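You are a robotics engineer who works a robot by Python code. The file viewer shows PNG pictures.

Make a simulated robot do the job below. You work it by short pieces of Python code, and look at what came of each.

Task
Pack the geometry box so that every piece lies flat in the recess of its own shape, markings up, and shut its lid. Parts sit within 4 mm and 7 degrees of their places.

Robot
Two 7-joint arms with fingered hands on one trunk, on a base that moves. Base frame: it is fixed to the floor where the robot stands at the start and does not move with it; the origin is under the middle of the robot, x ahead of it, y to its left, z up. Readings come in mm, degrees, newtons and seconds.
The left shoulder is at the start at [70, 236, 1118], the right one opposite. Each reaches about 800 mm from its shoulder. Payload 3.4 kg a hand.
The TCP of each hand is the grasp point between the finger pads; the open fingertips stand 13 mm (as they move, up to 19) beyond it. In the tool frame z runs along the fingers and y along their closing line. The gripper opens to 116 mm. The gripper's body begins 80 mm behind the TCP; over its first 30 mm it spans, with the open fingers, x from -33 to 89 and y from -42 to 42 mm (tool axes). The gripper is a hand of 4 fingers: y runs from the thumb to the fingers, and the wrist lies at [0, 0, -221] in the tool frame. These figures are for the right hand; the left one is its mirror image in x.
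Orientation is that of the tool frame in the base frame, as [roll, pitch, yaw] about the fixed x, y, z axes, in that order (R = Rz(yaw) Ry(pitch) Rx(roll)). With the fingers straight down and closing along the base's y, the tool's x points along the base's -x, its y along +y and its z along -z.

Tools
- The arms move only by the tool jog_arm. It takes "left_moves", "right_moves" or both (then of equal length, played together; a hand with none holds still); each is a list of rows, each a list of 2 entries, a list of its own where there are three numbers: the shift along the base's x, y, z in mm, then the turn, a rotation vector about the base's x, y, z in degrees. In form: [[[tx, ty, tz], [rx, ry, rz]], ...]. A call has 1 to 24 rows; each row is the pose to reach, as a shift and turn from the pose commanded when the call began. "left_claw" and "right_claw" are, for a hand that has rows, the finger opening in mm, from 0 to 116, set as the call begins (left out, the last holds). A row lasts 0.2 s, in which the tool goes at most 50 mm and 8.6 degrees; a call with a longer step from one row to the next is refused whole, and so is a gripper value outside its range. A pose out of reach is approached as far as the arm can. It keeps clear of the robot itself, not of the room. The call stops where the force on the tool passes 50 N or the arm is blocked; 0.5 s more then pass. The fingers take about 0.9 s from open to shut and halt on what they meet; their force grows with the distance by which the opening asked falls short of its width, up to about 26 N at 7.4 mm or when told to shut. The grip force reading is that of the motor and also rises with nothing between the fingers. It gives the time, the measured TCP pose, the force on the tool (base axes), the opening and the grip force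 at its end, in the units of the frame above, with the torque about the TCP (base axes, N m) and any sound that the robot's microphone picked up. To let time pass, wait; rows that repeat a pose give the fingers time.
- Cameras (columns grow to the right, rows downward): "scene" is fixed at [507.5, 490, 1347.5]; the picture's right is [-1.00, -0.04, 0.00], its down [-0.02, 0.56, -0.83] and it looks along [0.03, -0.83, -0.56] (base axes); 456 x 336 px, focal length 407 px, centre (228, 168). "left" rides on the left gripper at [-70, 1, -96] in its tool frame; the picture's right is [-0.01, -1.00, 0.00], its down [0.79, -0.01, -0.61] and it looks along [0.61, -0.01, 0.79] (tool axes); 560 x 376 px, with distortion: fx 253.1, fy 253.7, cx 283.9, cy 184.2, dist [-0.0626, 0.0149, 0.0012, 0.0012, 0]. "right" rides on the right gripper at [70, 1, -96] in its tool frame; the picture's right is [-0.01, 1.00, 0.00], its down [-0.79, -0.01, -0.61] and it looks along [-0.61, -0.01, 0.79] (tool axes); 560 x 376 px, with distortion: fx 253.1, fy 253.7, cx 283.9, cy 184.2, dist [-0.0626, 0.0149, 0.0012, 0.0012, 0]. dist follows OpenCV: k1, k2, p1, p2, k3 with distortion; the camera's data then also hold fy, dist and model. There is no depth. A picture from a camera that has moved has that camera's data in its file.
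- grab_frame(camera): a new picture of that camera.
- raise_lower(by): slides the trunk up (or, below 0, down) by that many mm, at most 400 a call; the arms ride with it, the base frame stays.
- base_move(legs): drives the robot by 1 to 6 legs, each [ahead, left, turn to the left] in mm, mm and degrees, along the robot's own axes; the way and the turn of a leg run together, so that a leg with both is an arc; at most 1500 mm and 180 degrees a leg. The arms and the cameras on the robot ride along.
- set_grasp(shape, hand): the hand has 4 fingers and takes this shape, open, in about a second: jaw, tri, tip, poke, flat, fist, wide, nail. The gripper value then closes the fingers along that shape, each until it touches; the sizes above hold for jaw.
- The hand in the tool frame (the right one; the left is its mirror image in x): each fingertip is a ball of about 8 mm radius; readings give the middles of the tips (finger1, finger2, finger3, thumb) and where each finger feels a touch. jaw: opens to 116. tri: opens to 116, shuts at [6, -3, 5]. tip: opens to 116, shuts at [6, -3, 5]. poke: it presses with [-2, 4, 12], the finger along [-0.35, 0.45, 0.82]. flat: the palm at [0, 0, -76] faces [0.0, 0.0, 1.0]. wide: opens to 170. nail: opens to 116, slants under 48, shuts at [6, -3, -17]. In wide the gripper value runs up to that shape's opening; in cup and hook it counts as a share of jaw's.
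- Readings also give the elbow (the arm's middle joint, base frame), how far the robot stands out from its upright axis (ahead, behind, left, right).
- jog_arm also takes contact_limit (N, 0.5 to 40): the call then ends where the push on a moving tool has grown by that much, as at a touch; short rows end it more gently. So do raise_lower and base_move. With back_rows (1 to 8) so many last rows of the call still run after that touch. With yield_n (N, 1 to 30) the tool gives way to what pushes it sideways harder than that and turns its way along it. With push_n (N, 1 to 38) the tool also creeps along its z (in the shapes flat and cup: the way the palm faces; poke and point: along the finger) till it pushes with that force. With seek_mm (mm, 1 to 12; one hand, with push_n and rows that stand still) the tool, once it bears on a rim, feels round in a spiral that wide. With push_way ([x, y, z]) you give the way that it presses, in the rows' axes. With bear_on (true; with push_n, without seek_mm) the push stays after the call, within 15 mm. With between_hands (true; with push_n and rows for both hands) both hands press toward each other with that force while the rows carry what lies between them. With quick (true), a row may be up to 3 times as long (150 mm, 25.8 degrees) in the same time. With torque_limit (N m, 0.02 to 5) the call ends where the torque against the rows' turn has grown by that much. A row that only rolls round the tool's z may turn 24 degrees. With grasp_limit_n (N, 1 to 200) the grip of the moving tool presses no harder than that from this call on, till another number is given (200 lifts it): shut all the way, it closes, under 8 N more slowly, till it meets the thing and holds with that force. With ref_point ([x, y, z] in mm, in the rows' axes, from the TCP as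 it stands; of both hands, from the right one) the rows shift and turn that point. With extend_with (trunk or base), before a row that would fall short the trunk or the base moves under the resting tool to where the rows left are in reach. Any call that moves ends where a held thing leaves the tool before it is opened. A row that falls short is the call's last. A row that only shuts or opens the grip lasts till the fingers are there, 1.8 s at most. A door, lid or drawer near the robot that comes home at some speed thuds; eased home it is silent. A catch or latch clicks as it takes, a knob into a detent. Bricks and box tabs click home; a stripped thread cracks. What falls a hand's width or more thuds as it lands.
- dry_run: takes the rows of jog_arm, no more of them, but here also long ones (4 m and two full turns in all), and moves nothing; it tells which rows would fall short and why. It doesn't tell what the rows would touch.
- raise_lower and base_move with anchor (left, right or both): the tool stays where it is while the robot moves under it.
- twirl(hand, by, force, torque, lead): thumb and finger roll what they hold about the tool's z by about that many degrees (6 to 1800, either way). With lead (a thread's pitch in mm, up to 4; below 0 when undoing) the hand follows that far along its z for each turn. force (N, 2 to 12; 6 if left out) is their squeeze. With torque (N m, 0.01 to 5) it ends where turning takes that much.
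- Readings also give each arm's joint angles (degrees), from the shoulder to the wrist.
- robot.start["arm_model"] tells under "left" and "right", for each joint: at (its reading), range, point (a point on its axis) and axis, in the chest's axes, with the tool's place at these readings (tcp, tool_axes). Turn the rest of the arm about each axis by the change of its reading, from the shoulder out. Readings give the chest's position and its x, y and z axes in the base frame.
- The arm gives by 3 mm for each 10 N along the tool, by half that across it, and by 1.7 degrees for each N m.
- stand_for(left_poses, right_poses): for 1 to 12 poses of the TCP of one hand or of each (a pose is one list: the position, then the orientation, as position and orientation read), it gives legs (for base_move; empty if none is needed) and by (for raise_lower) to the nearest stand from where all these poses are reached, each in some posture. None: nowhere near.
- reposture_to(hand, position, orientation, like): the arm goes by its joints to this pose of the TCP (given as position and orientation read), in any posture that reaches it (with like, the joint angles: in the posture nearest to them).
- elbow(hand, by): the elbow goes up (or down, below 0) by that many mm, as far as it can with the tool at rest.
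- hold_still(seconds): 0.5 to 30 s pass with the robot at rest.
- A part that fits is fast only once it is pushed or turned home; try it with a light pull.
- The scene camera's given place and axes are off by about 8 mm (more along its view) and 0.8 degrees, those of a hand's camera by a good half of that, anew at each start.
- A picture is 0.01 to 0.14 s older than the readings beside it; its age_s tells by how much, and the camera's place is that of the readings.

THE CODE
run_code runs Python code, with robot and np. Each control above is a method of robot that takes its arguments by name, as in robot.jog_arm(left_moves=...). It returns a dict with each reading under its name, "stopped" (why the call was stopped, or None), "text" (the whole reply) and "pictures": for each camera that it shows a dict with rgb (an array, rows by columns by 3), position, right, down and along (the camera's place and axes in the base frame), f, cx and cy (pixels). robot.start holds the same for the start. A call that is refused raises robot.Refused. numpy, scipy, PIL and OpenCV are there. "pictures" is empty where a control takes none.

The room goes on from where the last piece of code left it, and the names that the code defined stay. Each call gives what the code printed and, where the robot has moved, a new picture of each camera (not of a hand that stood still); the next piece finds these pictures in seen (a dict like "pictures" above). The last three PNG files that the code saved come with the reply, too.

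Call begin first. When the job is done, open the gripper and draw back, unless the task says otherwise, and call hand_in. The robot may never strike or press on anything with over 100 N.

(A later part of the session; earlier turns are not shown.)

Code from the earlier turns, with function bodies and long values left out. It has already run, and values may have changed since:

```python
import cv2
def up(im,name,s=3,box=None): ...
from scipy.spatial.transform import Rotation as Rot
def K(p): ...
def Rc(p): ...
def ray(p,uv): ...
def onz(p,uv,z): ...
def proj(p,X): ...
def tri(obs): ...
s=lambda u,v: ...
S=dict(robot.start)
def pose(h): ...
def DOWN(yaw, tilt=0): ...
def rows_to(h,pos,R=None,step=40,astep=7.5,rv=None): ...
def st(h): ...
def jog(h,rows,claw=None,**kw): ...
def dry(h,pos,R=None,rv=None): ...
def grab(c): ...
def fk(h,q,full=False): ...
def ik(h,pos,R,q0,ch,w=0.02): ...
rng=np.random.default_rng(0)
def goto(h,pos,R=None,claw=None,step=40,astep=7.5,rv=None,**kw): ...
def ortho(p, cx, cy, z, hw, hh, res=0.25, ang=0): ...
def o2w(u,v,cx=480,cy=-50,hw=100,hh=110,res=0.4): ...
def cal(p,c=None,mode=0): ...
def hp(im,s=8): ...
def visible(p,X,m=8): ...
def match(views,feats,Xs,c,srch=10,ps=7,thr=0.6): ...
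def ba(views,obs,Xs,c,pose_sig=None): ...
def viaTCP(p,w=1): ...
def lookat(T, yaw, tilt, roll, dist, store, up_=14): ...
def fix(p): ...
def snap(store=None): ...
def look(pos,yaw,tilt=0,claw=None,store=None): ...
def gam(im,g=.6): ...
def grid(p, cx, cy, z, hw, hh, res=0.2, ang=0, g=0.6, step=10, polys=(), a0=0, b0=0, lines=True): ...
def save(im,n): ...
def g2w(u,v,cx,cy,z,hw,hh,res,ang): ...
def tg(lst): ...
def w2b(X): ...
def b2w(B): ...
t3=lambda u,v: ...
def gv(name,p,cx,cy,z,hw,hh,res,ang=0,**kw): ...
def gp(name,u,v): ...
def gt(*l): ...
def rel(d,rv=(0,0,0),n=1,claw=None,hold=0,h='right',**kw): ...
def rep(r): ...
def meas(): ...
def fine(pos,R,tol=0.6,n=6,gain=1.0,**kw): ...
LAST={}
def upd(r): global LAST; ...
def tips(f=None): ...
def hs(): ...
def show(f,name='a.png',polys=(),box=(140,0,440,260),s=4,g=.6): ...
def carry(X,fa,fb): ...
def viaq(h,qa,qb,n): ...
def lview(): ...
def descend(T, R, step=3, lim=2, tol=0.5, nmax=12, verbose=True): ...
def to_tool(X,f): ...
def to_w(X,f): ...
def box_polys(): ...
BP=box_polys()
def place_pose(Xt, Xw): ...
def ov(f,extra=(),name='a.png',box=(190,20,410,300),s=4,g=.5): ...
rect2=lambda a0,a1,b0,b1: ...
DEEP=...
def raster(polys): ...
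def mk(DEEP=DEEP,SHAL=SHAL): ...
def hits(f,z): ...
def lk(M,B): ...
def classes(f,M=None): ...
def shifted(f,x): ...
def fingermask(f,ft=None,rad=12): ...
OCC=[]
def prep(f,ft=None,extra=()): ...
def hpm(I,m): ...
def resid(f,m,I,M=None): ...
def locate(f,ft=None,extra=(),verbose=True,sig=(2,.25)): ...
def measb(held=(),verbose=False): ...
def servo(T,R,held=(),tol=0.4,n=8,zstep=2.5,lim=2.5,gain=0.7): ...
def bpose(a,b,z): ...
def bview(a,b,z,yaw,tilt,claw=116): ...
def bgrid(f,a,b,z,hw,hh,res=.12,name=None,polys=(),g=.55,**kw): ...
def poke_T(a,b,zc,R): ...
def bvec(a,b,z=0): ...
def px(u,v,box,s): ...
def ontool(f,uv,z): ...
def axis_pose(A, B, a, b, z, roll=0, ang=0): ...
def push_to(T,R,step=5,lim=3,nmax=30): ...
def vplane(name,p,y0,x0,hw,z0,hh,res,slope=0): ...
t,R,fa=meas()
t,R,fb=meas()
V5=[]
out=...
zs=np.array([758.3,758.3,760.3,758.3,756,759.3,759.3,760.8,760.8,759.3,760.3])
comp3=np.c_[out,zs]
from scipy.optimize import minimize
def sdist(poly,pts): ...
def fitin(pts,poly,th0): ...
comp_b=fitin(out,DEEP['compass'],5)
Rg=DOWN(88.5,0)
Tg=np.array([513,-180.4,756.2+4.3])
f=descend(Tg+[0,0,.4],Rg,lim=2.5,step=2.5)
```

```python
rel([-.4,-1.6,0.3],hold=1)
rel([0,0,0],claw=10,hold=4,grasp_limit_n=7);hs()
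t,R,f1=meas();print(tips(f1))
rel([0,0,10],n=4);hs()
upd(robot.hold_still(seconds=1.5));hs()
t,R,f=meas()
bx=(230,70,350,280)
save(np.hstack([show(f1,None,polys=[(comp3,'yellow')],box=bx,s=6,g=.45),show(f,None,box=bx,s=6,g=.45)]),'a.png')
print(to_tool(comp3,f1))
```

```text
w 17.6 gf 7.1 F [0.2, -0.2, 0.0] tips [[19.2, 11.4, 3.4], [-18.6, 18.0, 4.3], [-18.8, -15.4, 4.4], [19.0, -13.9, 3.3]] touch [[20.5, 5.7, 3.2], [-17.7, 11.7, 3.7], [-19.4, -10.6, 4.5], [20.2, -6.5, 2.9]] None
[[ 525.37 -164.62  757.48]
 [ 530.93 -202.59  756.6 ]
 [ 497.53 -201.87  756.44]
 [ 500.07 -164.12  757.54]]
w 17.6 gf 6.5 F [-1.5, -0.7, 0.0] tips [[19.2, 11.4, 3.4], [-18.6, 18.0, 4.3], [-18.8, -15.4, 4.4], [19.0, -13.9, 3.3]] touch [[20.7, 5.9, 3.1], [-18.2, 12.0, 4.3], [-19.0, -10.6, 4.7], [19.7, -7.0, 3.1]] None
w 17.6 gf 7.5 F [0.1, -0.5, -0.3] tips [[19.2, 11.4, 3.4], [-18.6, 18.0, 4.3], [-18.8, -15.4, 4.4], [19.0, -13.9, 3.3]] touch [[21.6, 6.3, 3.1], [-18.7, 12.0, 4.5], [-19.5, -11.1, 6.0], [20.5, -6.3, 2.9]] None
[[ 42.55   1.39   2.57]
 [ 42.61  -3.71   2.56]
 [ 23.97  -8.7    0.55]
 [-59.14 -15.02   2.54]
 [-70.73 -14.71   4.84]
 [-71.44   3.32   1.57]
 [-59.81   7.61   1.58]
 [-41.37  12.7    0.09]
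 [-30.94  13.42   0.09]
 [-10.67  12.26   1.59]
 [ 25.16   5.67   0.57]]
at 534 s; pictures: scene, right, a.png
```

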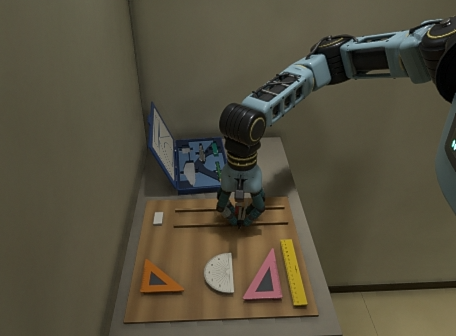

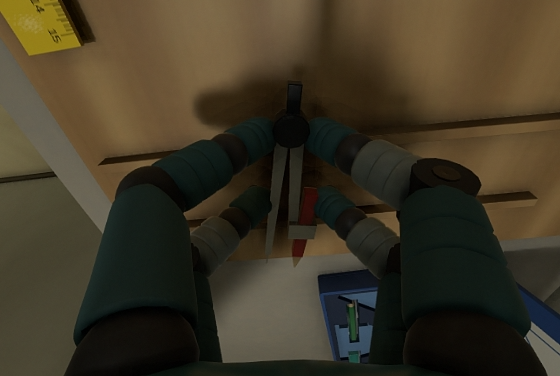

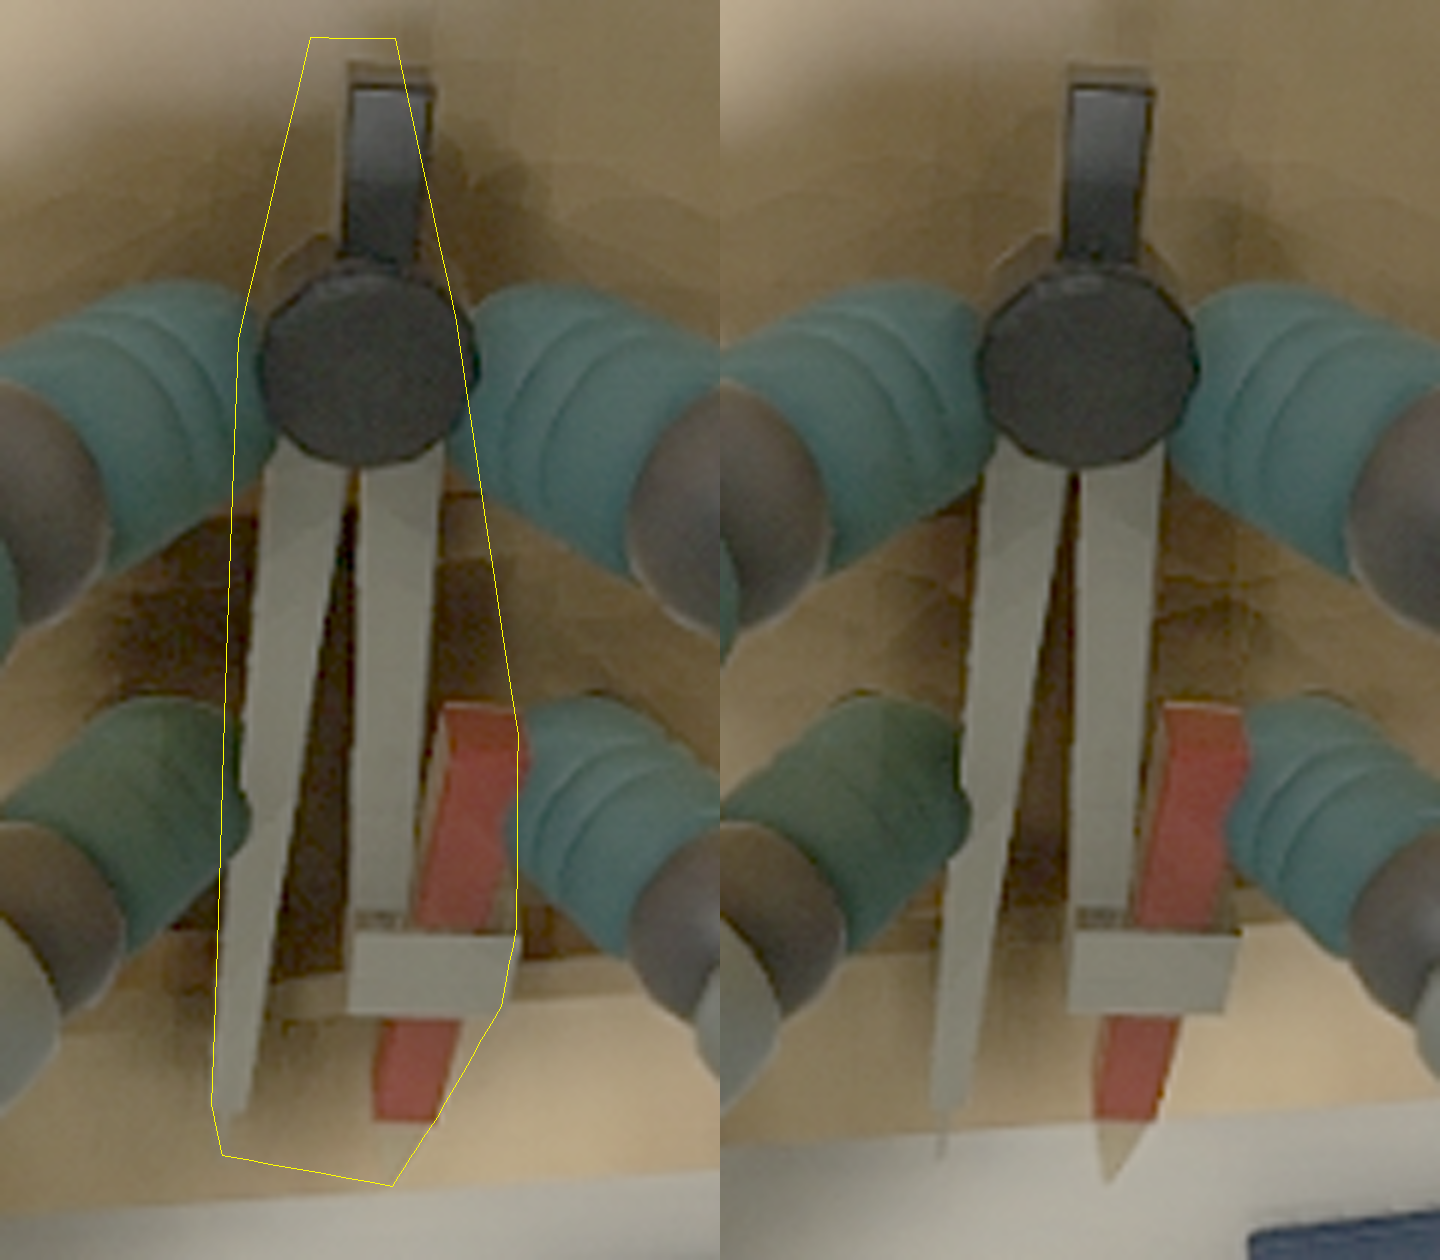

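```python
zb=7.2
pts=[(1156,87,zb-5),(1072,85,zb-5),(977,362,zb-7),(932,1108,zb-5),(941,1162,zb-2.5),(1109,1187,zb-6),(1156,1122,zb-6),(1226,1012,zb-7.5),(1243,933,zb-7.5),(1250,738,zb-6),(1200,365,zb-7)]
comp_t=np.array([ontool(f,px(u-720,v,bx,6),z) for u,v,z in pts]);print(comp_t)
# tool (x,y) -> box-like (a=y, b=x)
cb=fitin(comp_t[:,[1,0]],DEEP['compass'],0);print(cb)
```

```text
[[ 39.76   3.93   2.2 ]
 [ 39.91  -1.2    2.2 ]
 [ 22.48  -7.5    0.2 ]
 [-59.17 -14.99   2.2 ]
 [-71.71 -14.88   4.7 ]
 [-71.07   2.97   1.2 ]
 [-60.06   7.48   1.2 ]
 [-41.75  13.15  -0.3 ]
 [-31.35  13.96  -0.3 ]
 [-10.59  13.17   1.2 ]
 [ 22.2    7.36   0.2 ]]
fit [38.7  35.12  0.  ] [-2.86  2.1   4.33 -1.81 -2.9  -0.25  3.07  1.72  1.78 -0.39 -2.2 ]
[[ 40.49  95.01]
 [ 35.36  95.15]
 [ 29.07  77.72]
 [ 21.57  -3.93]
 [ 21.68 -16.47]
 [ 39.54 -15.83]
 [ 44.05  -4.82]
 [ 49.72  13.49]
 [ 50.52  23.89]
 [ 49.74  44.65]
 [ 43.93  77.44]]
at 534 s; pictures: none, as the robot has not moved
```

```python
cb=fitin(comp_t[:,[1,0]],DEEP['compass'],5);print(cb)
zc=766.5
Tp,Rp=place_pose(comp_t,b2w(np.c_[cb,zc+(4.5-comp_t[:,2])]))
cen=bpose(*cb.mean(0),zc);Rr_=Rot.from_rotvec(-4.5*bvec(0,1,0),degrees=True)
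Tp=cen+Rr_.apply(Tp-cen);Rp=Rr_*Rp
print(Tp,Rp.as_euler('xyz',degrees=True));print(w2b(Tp+Rp.apply(S['right_fingertips'])))
def lidgap(T,R,w,r=9.5):
    ky=37+0.42*(w/2+8)
    B=w2b(T+R.apply([[19,ky,-40],[-19,ky,-40],[19,-ky,-40],[-19,-ky,-40]]));return ((79.5+0.4045*(B[:,2]-776.5)-B[:,0])*.927-r).min()
print(lidgap(Tp,Rp,20),lidgap(Tp,Rp,30))
rel([0,0,35],n=3)
goto('right',Tp+bvec(-10,0,40),Rp,step=25,astep=4);hs()
goto('right',Tp+[0,0,10],Rp,step=8,contact_limit=3);hs()
f=servo(Tp+[0,0,1.5],Rp,[comp_t],zstep=3,tol=.35);hs();print(w2b(to_w(comp_t,f))[:,:2]-cb,w2b(tips(f)))
ov(f,[(to_w(comp_t,f),'yellow')],box=(190,30,410,300));
```

```text
fit [38.04 37.49  4.37] [1.69 1.21 0.42 0.63 0.55 2.29 1.42 1.53 1.62 0.27 0.99]
[[ 35.26  97.34]
 [ 30.13  97.1 ]
 [ 25.19  79.24]
 [ 23.94  -2.74]
 [ 25.   -15.24]
 [ 42.76 -13.24]
 [ 46.41  -1.92]
 [ 50.67  16.77]
 [ 50.68  27.2 ]
 [ 48.32  47.84]
 [ 40.03  80.09]]
[ 640.15 -350.8   770.7 ] [175.51   0.34 103.81]
[[ 44.17  77.41 768.09]
 [ 53.68  40.22 767.93]
 [ 20.5   37.48 765.22]
 [ 19.03  75.28 766.21]]
7.28390519005006 5.41045527309501
w 17.9 gf 7.0 F [-0.7, -0.1, -0.5] tips [[19.2, 11.4, 3.4], [-18.6, 18.0, 4.3], [-19.1, -15.6, 4.4], [19.9, -14.3, 3.4]] touch [[21.3, 5.5, 2.6], [-17.9, 11.4, 4.2], [-18.8, -11.0, 3.9], [19.3, -7.2, 3.3]] None
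w 17.9 gf 6.9 F [0.1, -0.1, -0.1] tips [[19.2, 11.4, 3.4], [-18.6, 18.0, 4.3], [-19.1, -15.6, 4.4], [19.9, -14.3, 3.4]] touch [[21.3, 5.5, 2.0], [-18.7, 12.6, 4.6], [-18.8, -10.8, 4.3], [19.8, -7.2, 2.6]] None
  err [-2.23  2.07 11.35] [-0.   -0.25  0.3 ]
  err [-1.12  1.4   7.13] [-0.03 -0.26 -0.16]
  err [0.13 0.56 4.16] [-0.07  0.25 -0.24]
  err [1.26 0.4  1.83] [ 0.01 -0.11  0.3 ]
  err [ 0.4  -1.3  -0.08] [-0.01  0.08  0.12]
  err [-0.7  -0.12 -0.45] [ 0.    0.02 -0.2 ]
  err [-0.53 -0.18  0.03] [ 0.03  0.01 -0.22]
  err [0.29 0.62 0.06] [-0.02  0.02  0.2 ]
  err [-0.01  0.81  0.34] [0.03 0.02 0.3 ]
w 18.0 gf 7.4 F [-0.1, -0.4, -0.3] tips [[19.2, 11.4, 3.4], [-18.6, 18.0, 4.3], [-19.1, -15.6, 4.4], [19.9, -14.3, 3.4]] touch [[21.3, 6.5, 2.8], [-18.1, 12.0, 4.6], [-19.1, -11.1, 4.0], [20.0, -7.6, 2.9]] None
[[-0.26  0.81]
 [-0.24  0.78]
 [-0.29  0.75]
 [ 0.31  0.75]
 [ 0.57  0.76]
 [ 0.23  0.85]
 [ 0.16  0.87]
 [-0.07  0.89]
 [-0.13  0.89]
 [-0.11  0.88]
 [-0.34  0.83]] [[ 44.19  78.26 769.93]
 [ 53.9   41.13 769.76]
 [ 20.56  37.89 767.04]
 [ 18.6   76.87 767.92]]
at 546 s; pictures: scene, right, a.png
```

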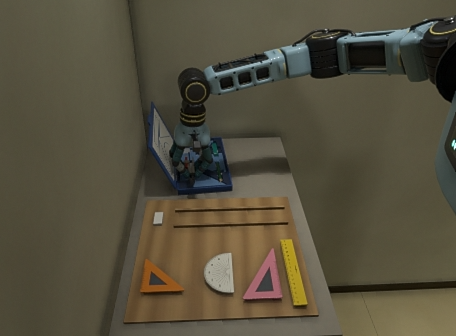

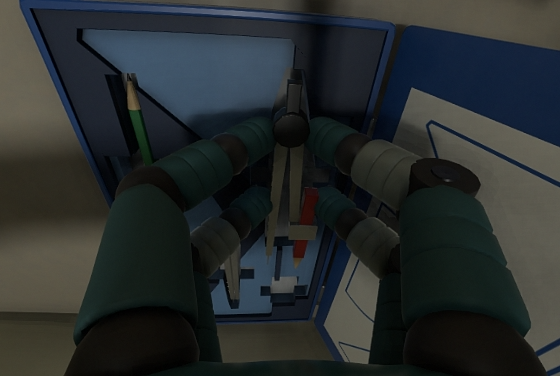

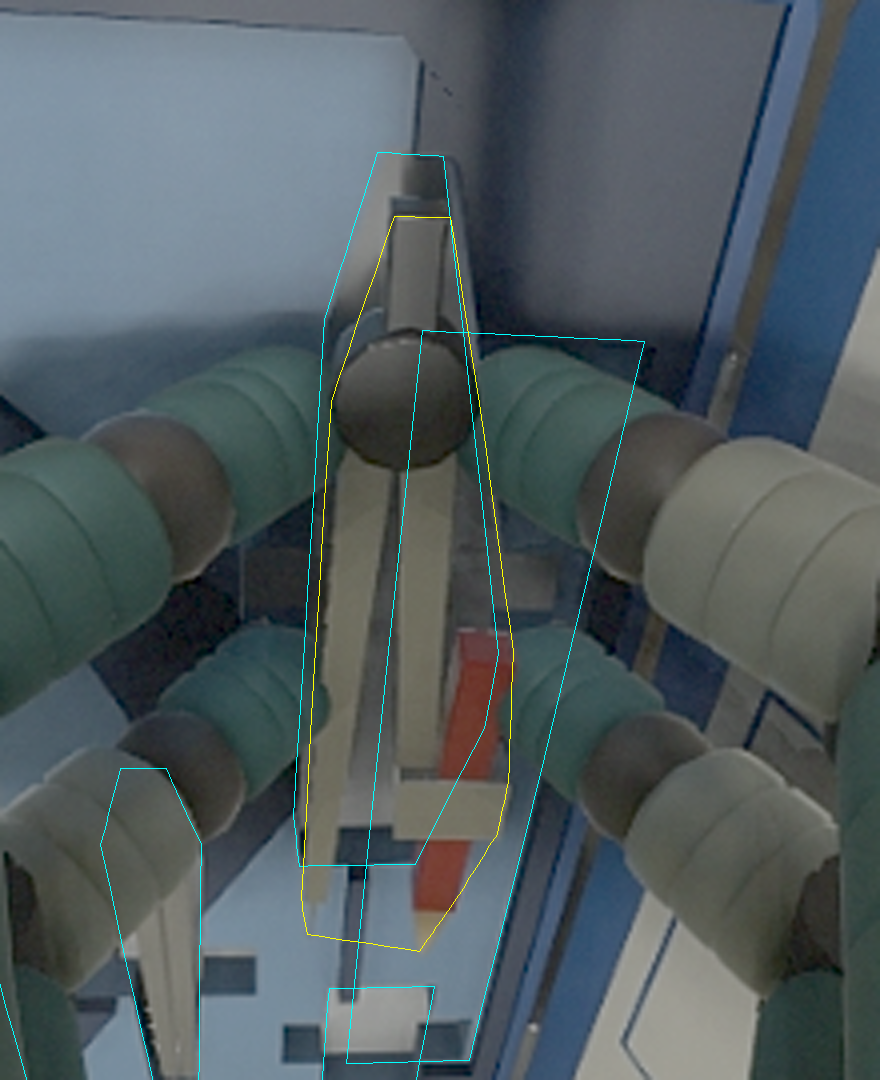

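```python
rel([0,0,0],claw=29,hold=2);hs()
rel(bvec(-5,0,30),n=3)
fb=measb()
fa=bview(20,35,810,189.5,-8)
pl_=[(BP['compass'],'cyan')]
save(np.vstack([bgrid(fa,37,42,752.3,64,22,.085,polys=pl_),bgrid(fb,37,42,752.3,64,22,.085,polys=pl_)]),'a.png');print(w2b(fa['position']),w2b(fb['position']))
```

```text
w 28.6 gf 0.0 F [0.3, -0.4, -0.3] tips [[19.4, 22.2, 4.3], [-18.9, 23.5, 4.4], [-19.0, -21.8, 4.5], [18.7, -22.3, 5.1]] touch None None
[-58.51  33.96 892.62] [ 12.44 121.12 893.25]
at 552 s; pictures: scene, right, a.png
```

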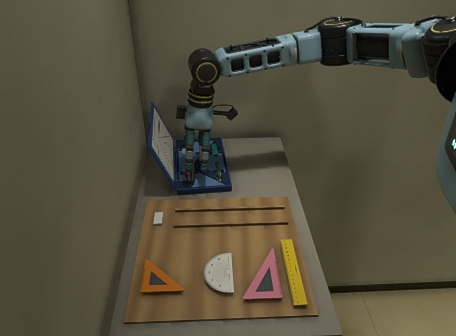

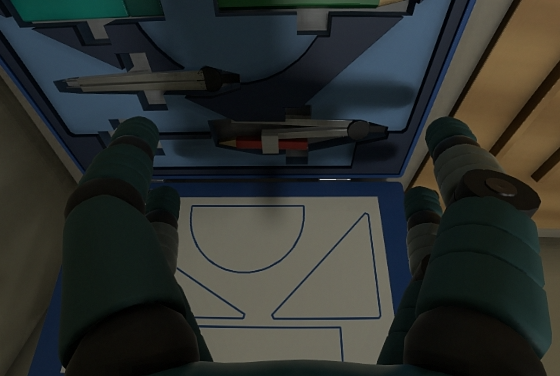

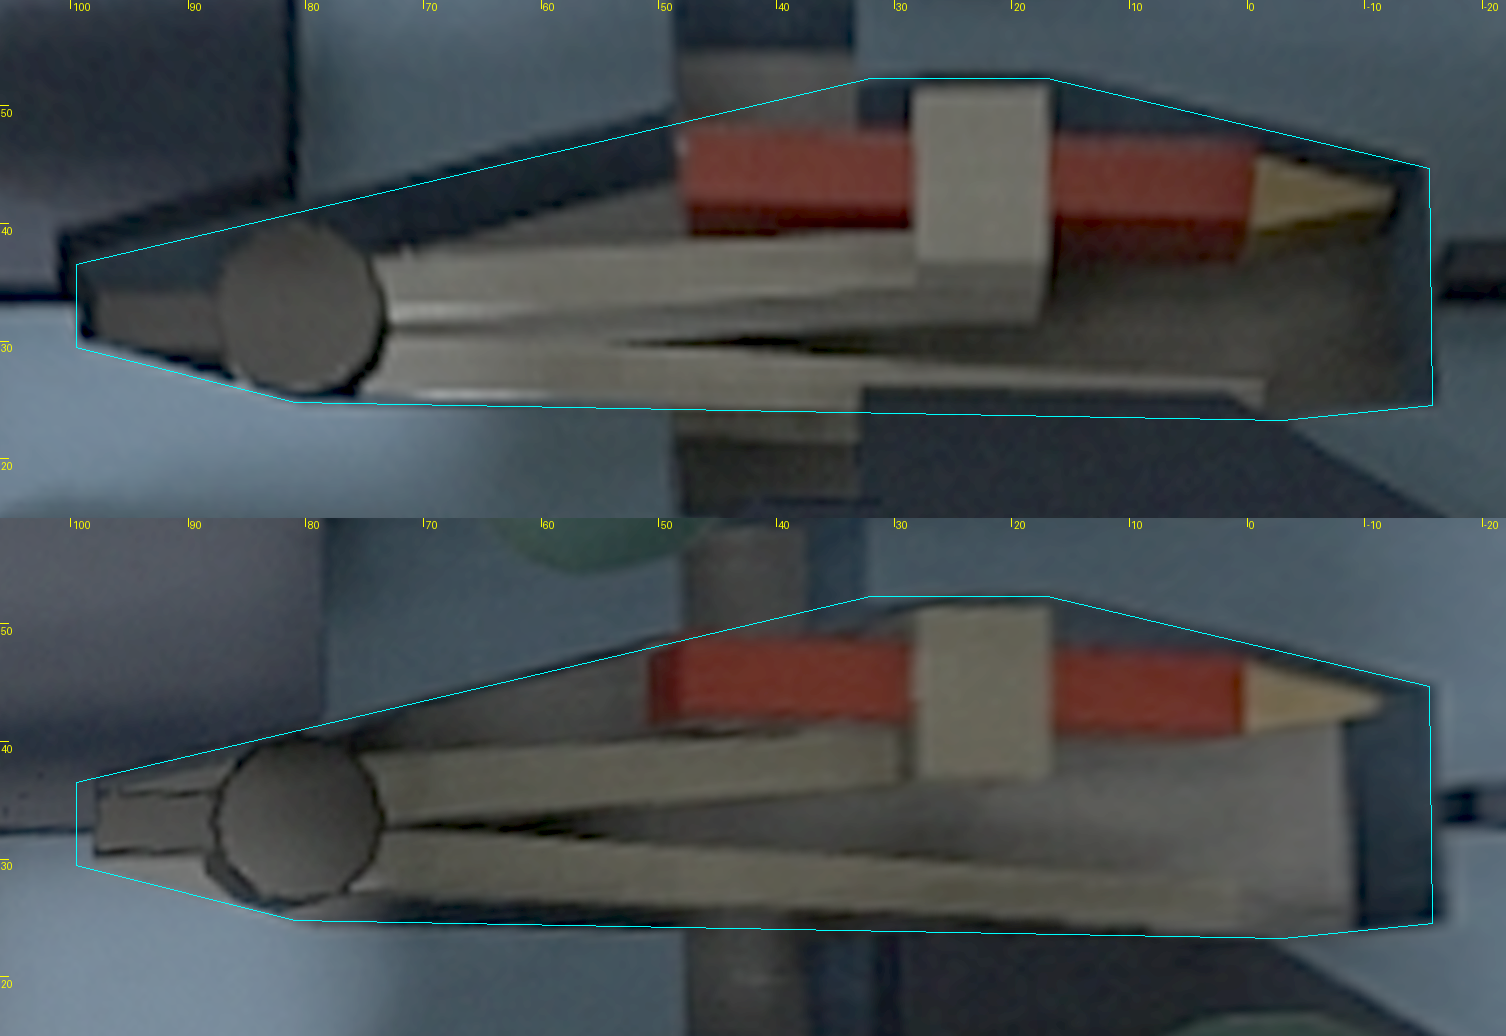

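```python
OCC.append(b2w(np.c_[(cb-cb.mean(0))*[.8,.97]+cb.mean(0),[751]*len(cb)]))
goto('right',[540,-220,850],DOWN(185,0))
r=upd(robot.base_move(legs=[[60,-20,0]]));print(S['stopped'],S['robot x, y, heading'],S['stands out'],S['left_position'])
V5=[]
look([690,-187,805],185,0,116,V5)
look([665,-187,795],185,-12,None,V5)
look([660,-200,805],120,0,None,V5)
save(np.hstack([gv(n,p,694,-187,754.2,26,20,0.1,lines=False) for n,p in zip('DEF',V5)]),'a.png')
fa=bview(0,0,850,189.5,0)
```

```text
stopped in leg 1: the robot was blocked (the scanner: something stands in the base's way); the commanded pose is now the measured one [121.2, 28.1, 0.2] [501.0, 263.0, 532.0, 530.0] [501.3, 218.7, 810.3]
[ 690.7 -187.7  807.3] [ 179.8    0.1 -174.8] [70.2, 33.6, -75.7, 68.8, 73.6, -86.5, -61.7] [420.8, -331.7, 1055.6]
[ 664.8 -188.   793.5] [-179.7   11.9 -175.1] [66.0, 46.2, -78.7, 91.7, 65.2, -75.3, -48.6] [384.2, -384.3, 1050.7]
[ 659.6 -197.5  803.7] [180.   -0.1 119.8] [64.1, 39.6, -69.8, 79.8, 70.1, -89.3, 7.0] [395.1, -358.3, 1036.8]
at 566 s; pictures: scene, right, left, a.png
```

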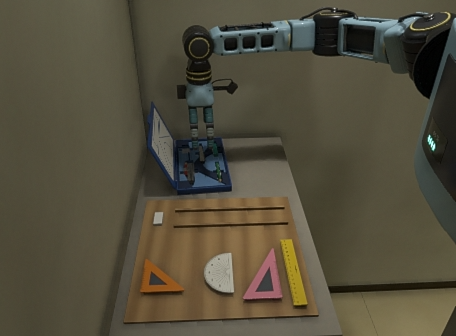

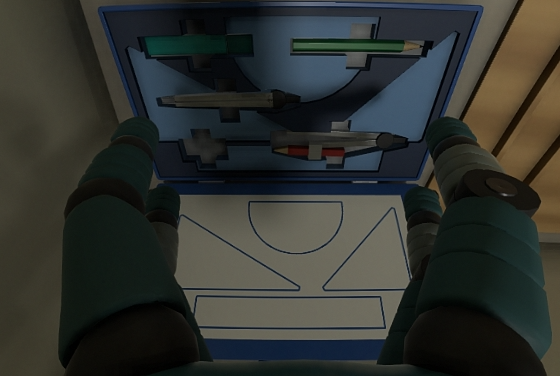

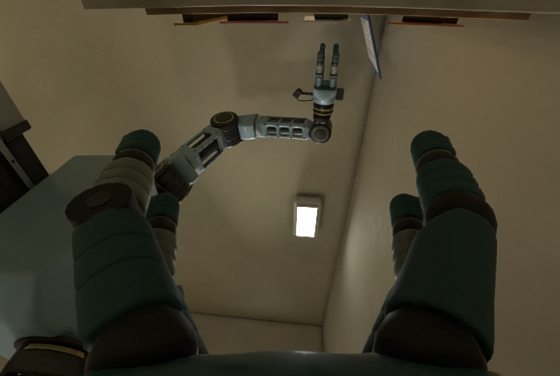

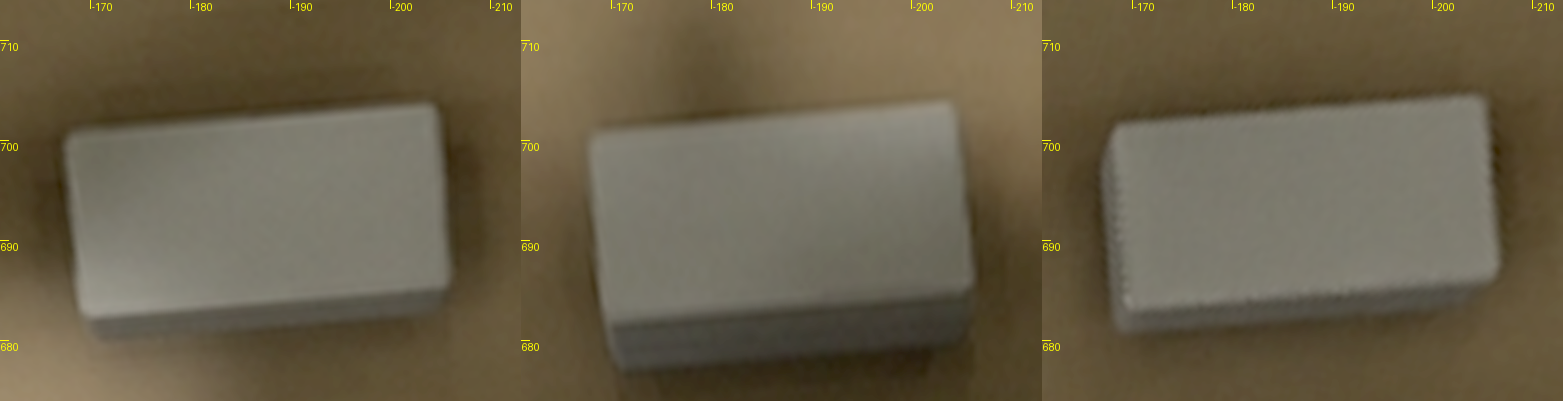

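```python
def rectw(c,ang,l,w,z):
    a=np.radians(ang);ex=np.array([np.cos(a),np.sin(a)]);ey=np.array([-np.sin(a),np.cos(a)])
    return np.array([[*(np.array(c)+ex*i*w/2+ey*j*l/2),z] for i,j in((1,1),(1,-1),(-1,-1),(-1,1))])
er=rectw([693.3,-186.8],4.7,37,18.3,754.2)
Rg=DOWN(184.7,3);Tg=np.array([693.3,-186.8,755])-Rg.apply([-19,0,4.5])
goto('right',[640,-200,830],DOWN(185,0),44)
goto('right',Tg+[0,0,30],Rg)
goto('right',Tg+[0,0,13],Rg,step=6)
f=fine(Tg+[0,0,13],Rg,gain=.8)
f=descend(Tg,Rg,lim=2.5,step=2.5);print(tips(f));hs()
show(f,'a.png',polys=[(er,'yellow')]+[([t],'red') for t in tips(f)],box=(190,90,400,260),s=5);
```

```text
SHORT 7.381734213584258 [68.0, 44.4, -72.7, 88.2, 74.2, -91.3, -53.8]
fine 6 err [-0.63 -0.75 -0.57] [ 0.11  0.05 -0.4 ] F [0.2, 0.4, 0.3] 
descend 3 err [-0.6  -0.02  4.52] stopped in row 2 (right hand): the force on the tool changed by as much as was asked; the commanded pose now lies on the row's line, as far along as the tool got [0.4, 0.0, 2.2] [None, None, None, [17.2, -29.6, 12.0]]
[[ 652.74 -161.41  762.06]
 [ 690.4  -156.51  759.92]
 [ 695.24 -216.41  760.16]
 [ 656.52 -220.    761.56]]
w 43.2 gf 0.1 F [0.4, 0.0, 2.2] tips [[18.8, 28.6, 4.1], [-19.2, 30.4, 4.0], [-19.1, -29.7, 3.7], [19.8, -30.1, 4.6]] touch [None, None, None, [17.2, -29.6, 12.0]] stopped in row 2 (right hand): the force on the tool changed by as much as was asked; the commanded pose now lies on the row's line, as far along as the tool got
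at 577 s; pictures: scene, right, left, a.png
```

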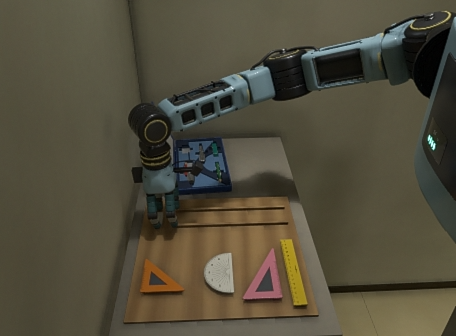

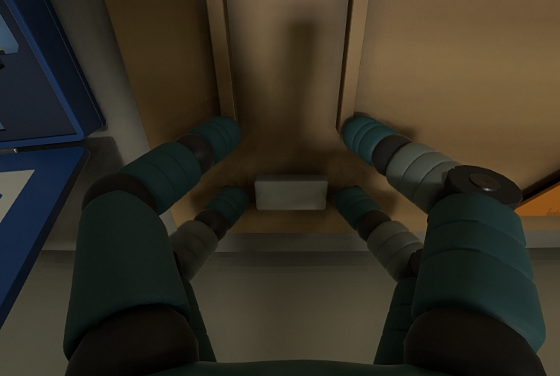

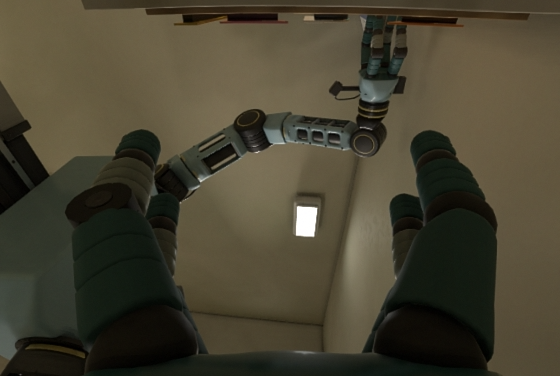

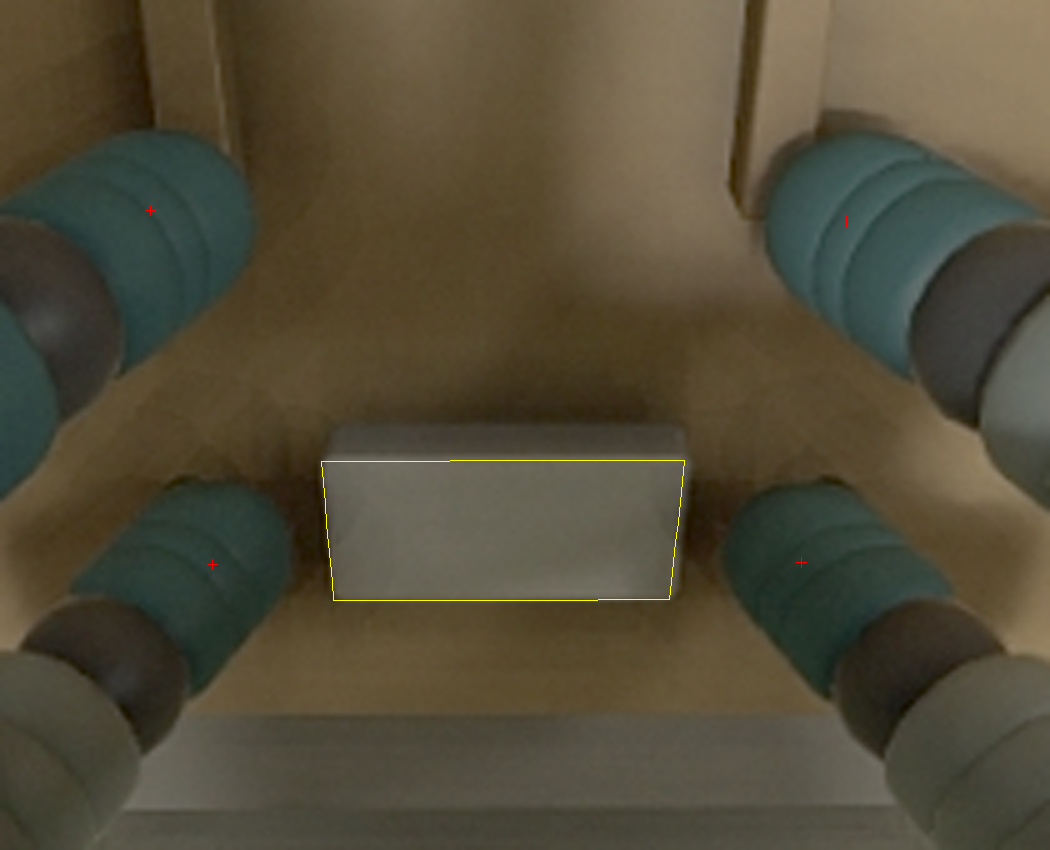

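```python
print('table far edge',onz(f,(290,251),741),onz(f,(290,233),746))
rel([0,0,25],n=3)
Rg=DOWN(94.7,2);Tg=np.array([693.3,-186.8,755])-Rg.apply([-19,0,4.5])
goto('right',[650,-175,800],DOWN(180,0),26)
goto('right',[660,-168,800],Rg)
goto('right',Tg+[0,0,25],Rg,step=6,contact_limit=3)
goto('right',Tg+[0,0,13],Rg,step=6,contact_limit=3)
f=fine(Tg+[0,0,13],Rg,gain=.8)
f=descend(Tg,Rg,lim=2.5,step=2.5);print(tips(f));hs()
show(f,'a.png',polys=[(er,'yellow')]+[([t],'red') for t in tips(f)],box=(190,90,400,260),s=5);
```

```text
table far edge [ 750.59 -181.56  741.  ] [ 728.21 -183.61  746.  ]
fine 6 err [-1.55  0.09  0.76] [ 0.25 -0.14  0.44] F [0.5, -0.3, 0.2] 
descend 6 err [-0.9   0.05 -0.25] stopped in row 2 (right hand): the force on the tool changed by as much as was asked; the commanded pose now lies on the row's line, as far along as the tool got [-0.5, 0.5, 3.5] [None, None, [-22.9, -22.6, 13.6], None]
[[ 709.78 -147.49  756.47]
 [ 713.28 -185.68  754.03]
 [ 670.87 -188.62  754.44]
 [ 668.66 -150.08  755.19]]
w 26.0 gf 0.0 F [-0.5, 0.5, 3.5] tips [[18.8, 20.5, 4.0], [-19.6, 20.9, 5.4], [-19.1, -21.6, 4.9], [19.5, -20.7, 5.2]] touch [None, None, [-22.9, -22.6, 13.6], None] stopped in row 2 (right hand): the force on the tool changed by as much as was asked; the commanded pose now lies on the row's line, as far along as the tool got
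at 595 s; pictures: scene, right, a.png
```

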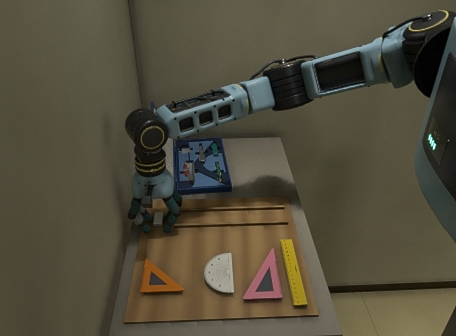

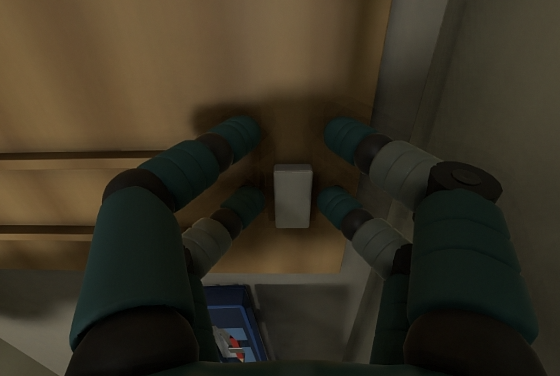

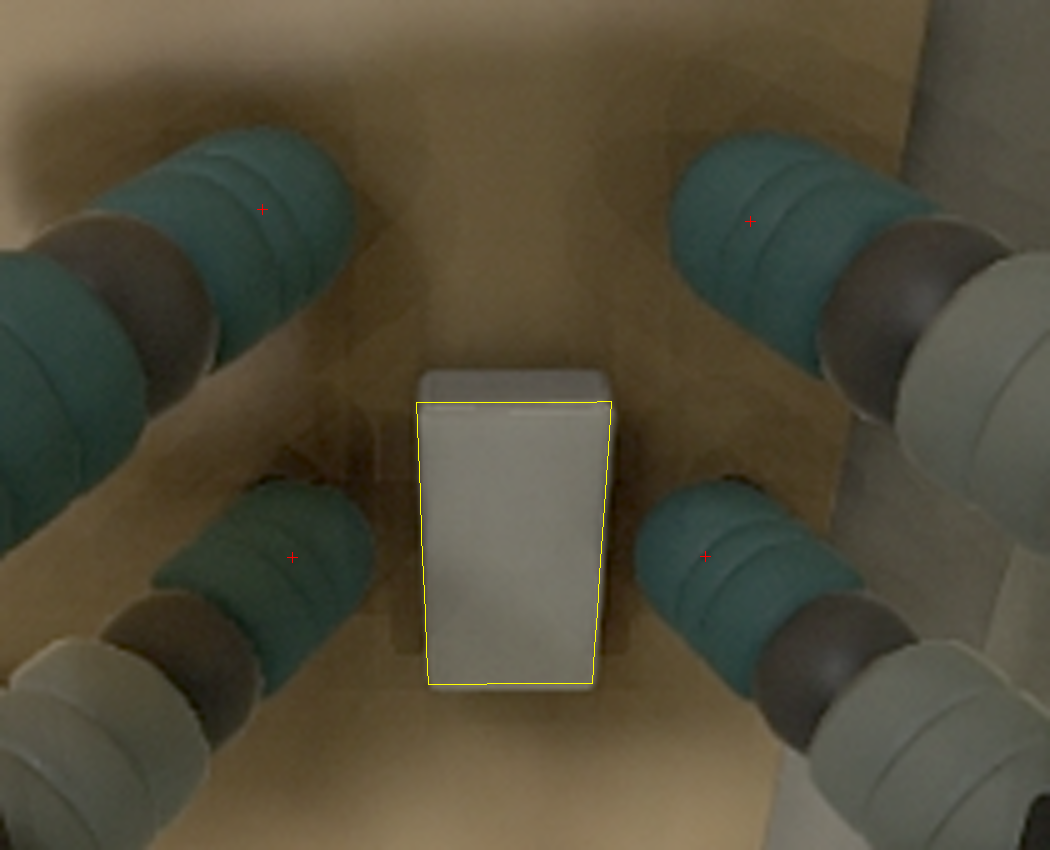

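```python
rel([0.8,0,0],claw=14,hold=4,grasp_limit_n=4,push_n=3);hs()
t,R,f1=meas();print(tips(f1))
rel([0,0,9],n=4);hs()
upd(robot.hold_still(seconds=2));hs()
t,R,f=meas()
bx=(230,130,350,250)
save(np.hstack([show(f1,None,polys=[(er,'yellow')],box=bx,s=6,g=.7),show(f,None,polys=[(carry(er,f1,f),'yellow')],box=bx,s=6,g=.7)]),'a.png')
print(to_tool(er,f1))
```

```text
w 13.6 gf 0.1 F [0.1, 0.2, 5.0] tips [[19.4, 14.7, 5.3], [-18.2, 15.7, 5.3], [-18.9, -15.8, 4.9], [19.2, -14.8, 5.2]] touch [None, [-21.4, 13.8, 11.3], [-20.9, -14.4, 10.5], None] None
[[ 705.59 -146.9   756.75]
 [ 709.63 -184.27  755.52]
 [ 678.29 -187.53  755.91]
 [ 676.21 -149.48  756.86]]
w 14.0 gf 0.0 F [0.1, -0.8, -1.3] tips [[19.4, 14.7, 5.3], [-18.2, 15.7, 5.3], [-18.9, -15.8, 4.9], [19.2, -14.8, 5.2]] touch [None, [-20.0, 9.9, 5.7], [-19.2, -9.7, 6.0], None] None
w 14.5 gf 0.0 F [-0.1, -0.1, 0.6] tips [[19.4, 14.7, 5.3], [-18.2, 15.7, 5.3], [-19.5, -14.9, 4.7], [19.2, -14.8, 5.2]] touch [None, [-19.2, 9.2, 5.3], [-19.0, -9.5, 6.6], None] None
[[ -0.94   8.35   7.19]
 [-37.92   8.39   5.97]
 [-37.94  -9.91   5.99]
 [ -0.96  -9.95   7.2 ]]
at 600 s; pictures: scene, right, left, a.png
```

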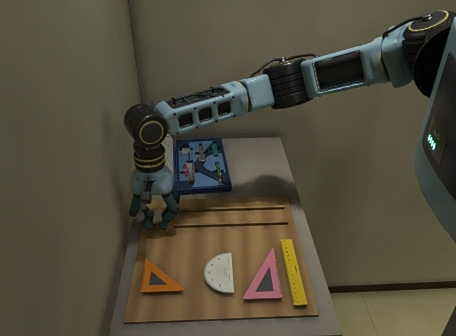

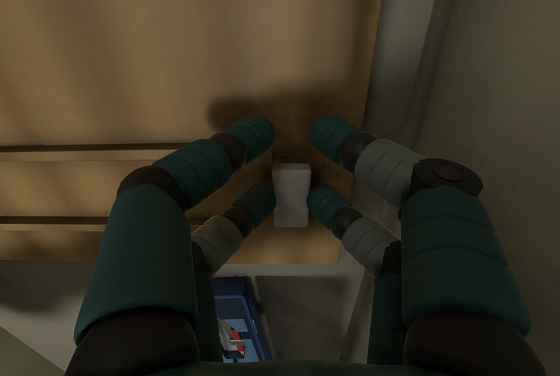

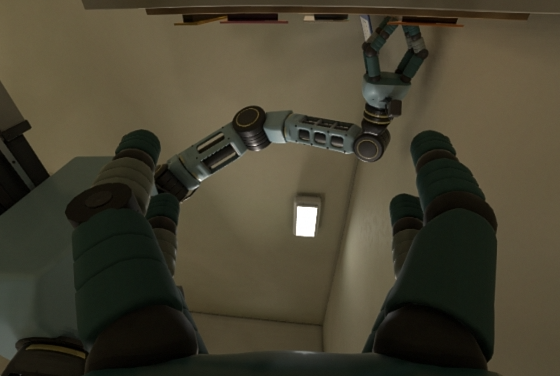

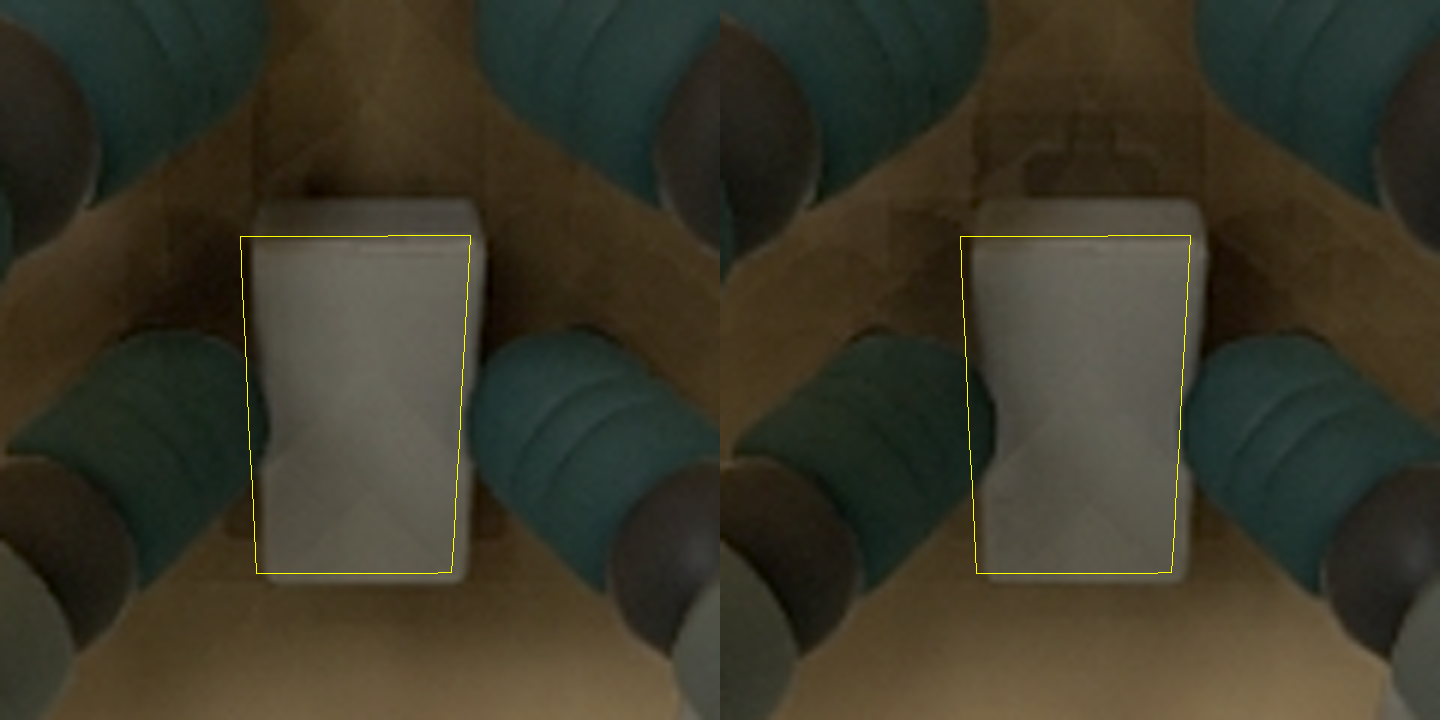

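```python
rel([0,0,0],claw=10,hold=3,grasp_limit_n=3);hs()
upd(robot.hold_still(seconds=2));hs()
t,R,f2=meas();show(f2,'b.png',polys=[(carry(er,f1,f2),'yellow')],box=bx,s=6,g=.7)
ok=LAST.get('right_touch') and LAST['right_touch'][1] is not None
```

```text
w 13.6 gf 2.4 F [1.0, -0.5, 0.2] tips [[18.8, 10.2, 3.7], [-18.2, 15.7, 5.3], [-19.5, -14.9, 4.7], [19.3, -12.4, 3.7]] touch [None, [-19.3, 9.9, 5.6], [-19.5, -8.4, 6.1], None] None
w 13.6 gf 2.9 F [0.2, 0.3, -0.3] tips [[18.8, 10.2, 3.7], [-18.2, 15.7, 5.3], [-19.5, -14.9, 4.7], [19.3, -12.4, 3.7]] touch [None, [-19.0, 10.1, 6.2], [-19.0, -8.6, 5.5], None] None
at 604 s; pictures: scene, b.png
```

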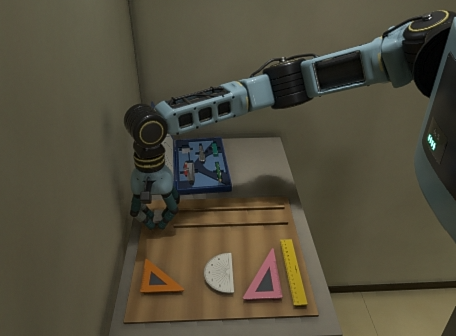

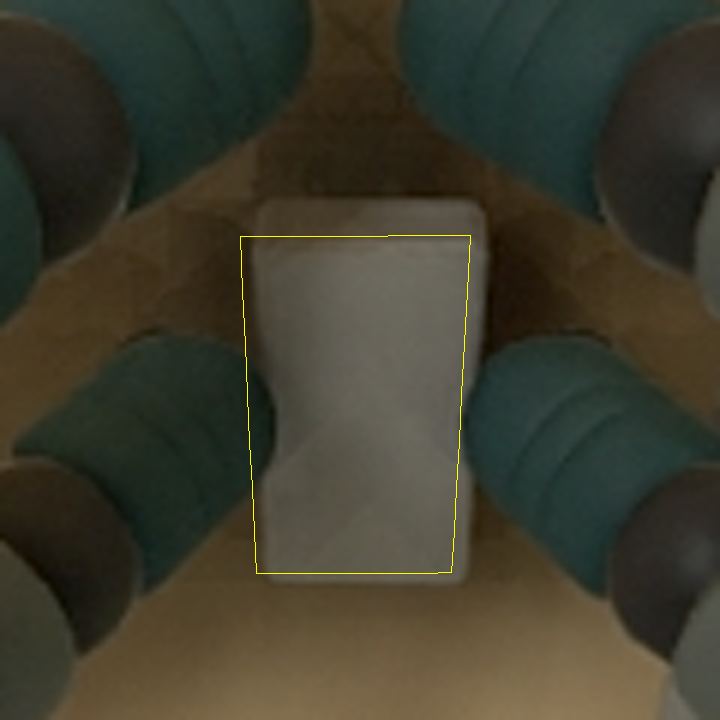

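```python
goto('right',[660,-150,800],DOWN(95,2),step=12);hs()
goto('right',[530,10,835],DOWN(90,22),step=20,astep=3);hs()
pl=grab('left');uv=proj(pl,pose('right')[0][None])[0].astype(int);print(uv)
up(gam(pl['rgb'],.6),'a.png',8,(uv[0]-50,uv[1]-50,uv[0]+50,uv[1]+40))
```

```text
w 13.6 gf 3.1 F [-1.2, 1.0, -0.4] tips [[18.8, 10.2, 3.7], [-18.2, 15.7, 5.3], [-19.5, -14.9, 4.7], [19.3, -12.4, 3.7]] touch [None, [-19.5, 10.0, 5.5], [-19.0, -9.4, 6.5], None] None
w 13.6 gf 3.2 F [-0.1, -0.7, -0.7] tips [[18.8, 10.2, 3.7], [-18.2, 15.7, 5.3], [-19.5, -14.9, 4.7], [19.3, -12.4, 3.7]] touch [None, [-18.9, 10.3, 5.5], [-19.7, -9.1, 6.2], None] None
[307  91]
at 608 s; pictures: scene, right, a.png
```

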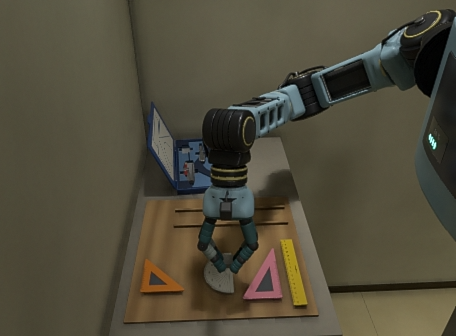

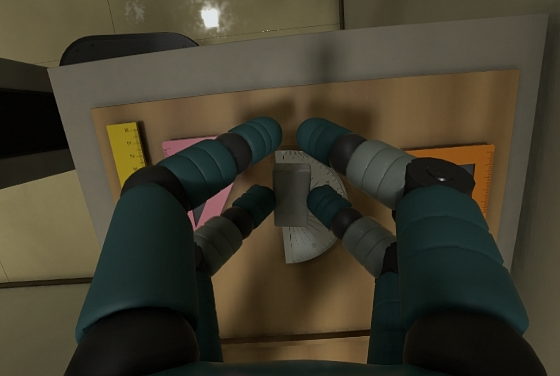

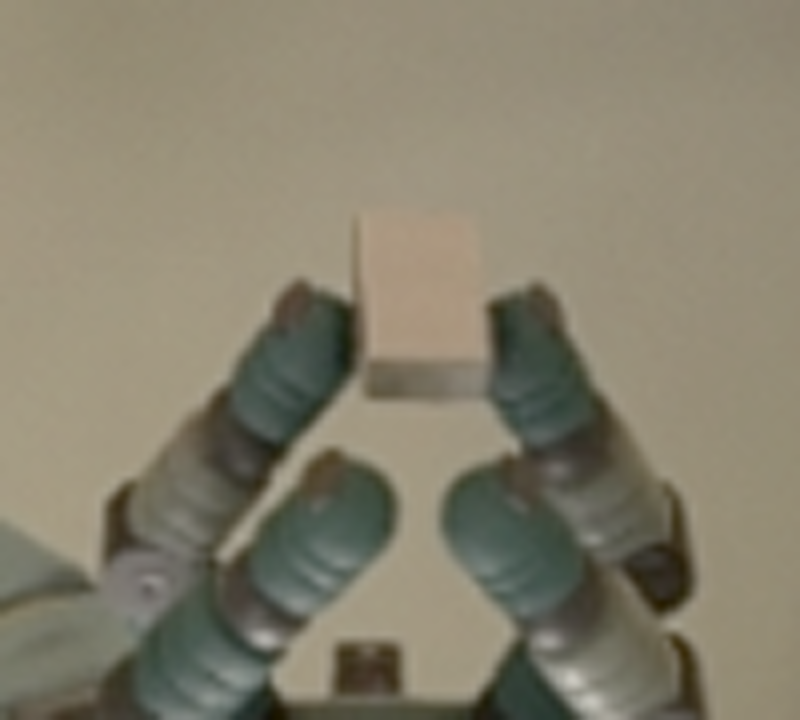

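```python
np.set_printoptions(precision=1,suppress=True)
print({k:np.round(w2b(np.array(v)),1).tolist() if len(v)<9 else len(v) for k,v in BP.items()})
print(len(OCC)); hs()
```

```text
{'pencil': [[-43.1, -0.0, 752.3], [-43.1, 93.8, 752.3], [-32.5, 93.8, 752.3], [-32.5, 0.0, 752.3]], 'case': [[-45.7, -101.4, 752.3], [-45.7, -25.2, 752.3], [-31.5, -25.2, 752.3], [-31.5, -101.4, 752.3]], 'eraser': [[31.3, -93.2, 752.3], [31.3, -53.3, 752.3], [52.2, -53.3, 752.3], [52.2, -93.2, 752.3]], 'ruler': [[36.2, -82.0, 752.3], [36.2, 80.2, 752.3], [63.0, 80.2, 752.3], [63.0, -82.0, 752.3]], 'divider': [[3.2, 8.0, 752.3], [8.0, -10.0, 752.3], [4.6, -90.0, 752.3], [3.0, -102.2, 752.3], [-3.6, -102.2, 752.3], [-5.0, -90.0, 752.3], [-8.6, -10.0, 752.3], [-3.9, 8.0, 752.3]], 'compass': [[29.5, 99.5, 752.3], [36.5, 99.5, 752.3], [52.3, 32.0, 752.3], [52.3, 17.0, 752.3], [44.7, -15.5, 752.3], [24.5, -15.8, 752.3], [23.3, -3.0, 752.3], [24.8, 81.0, 752.3]]}
4
w 13.6 gf 3.2 F [-0.1, -0.7, -0.7] tips [[18.8, 10.2, 3.7], [-18.2, 15.7, 5.3], [-19.5, -14.9, 4.7], [19.3, -12.4, 3.7]] touch [None, [-18.9, 10.3, 5.5], [-19.7, -9.1, 6.2], None] None
at 608 s; pictures: none, as the robot has not moved
```

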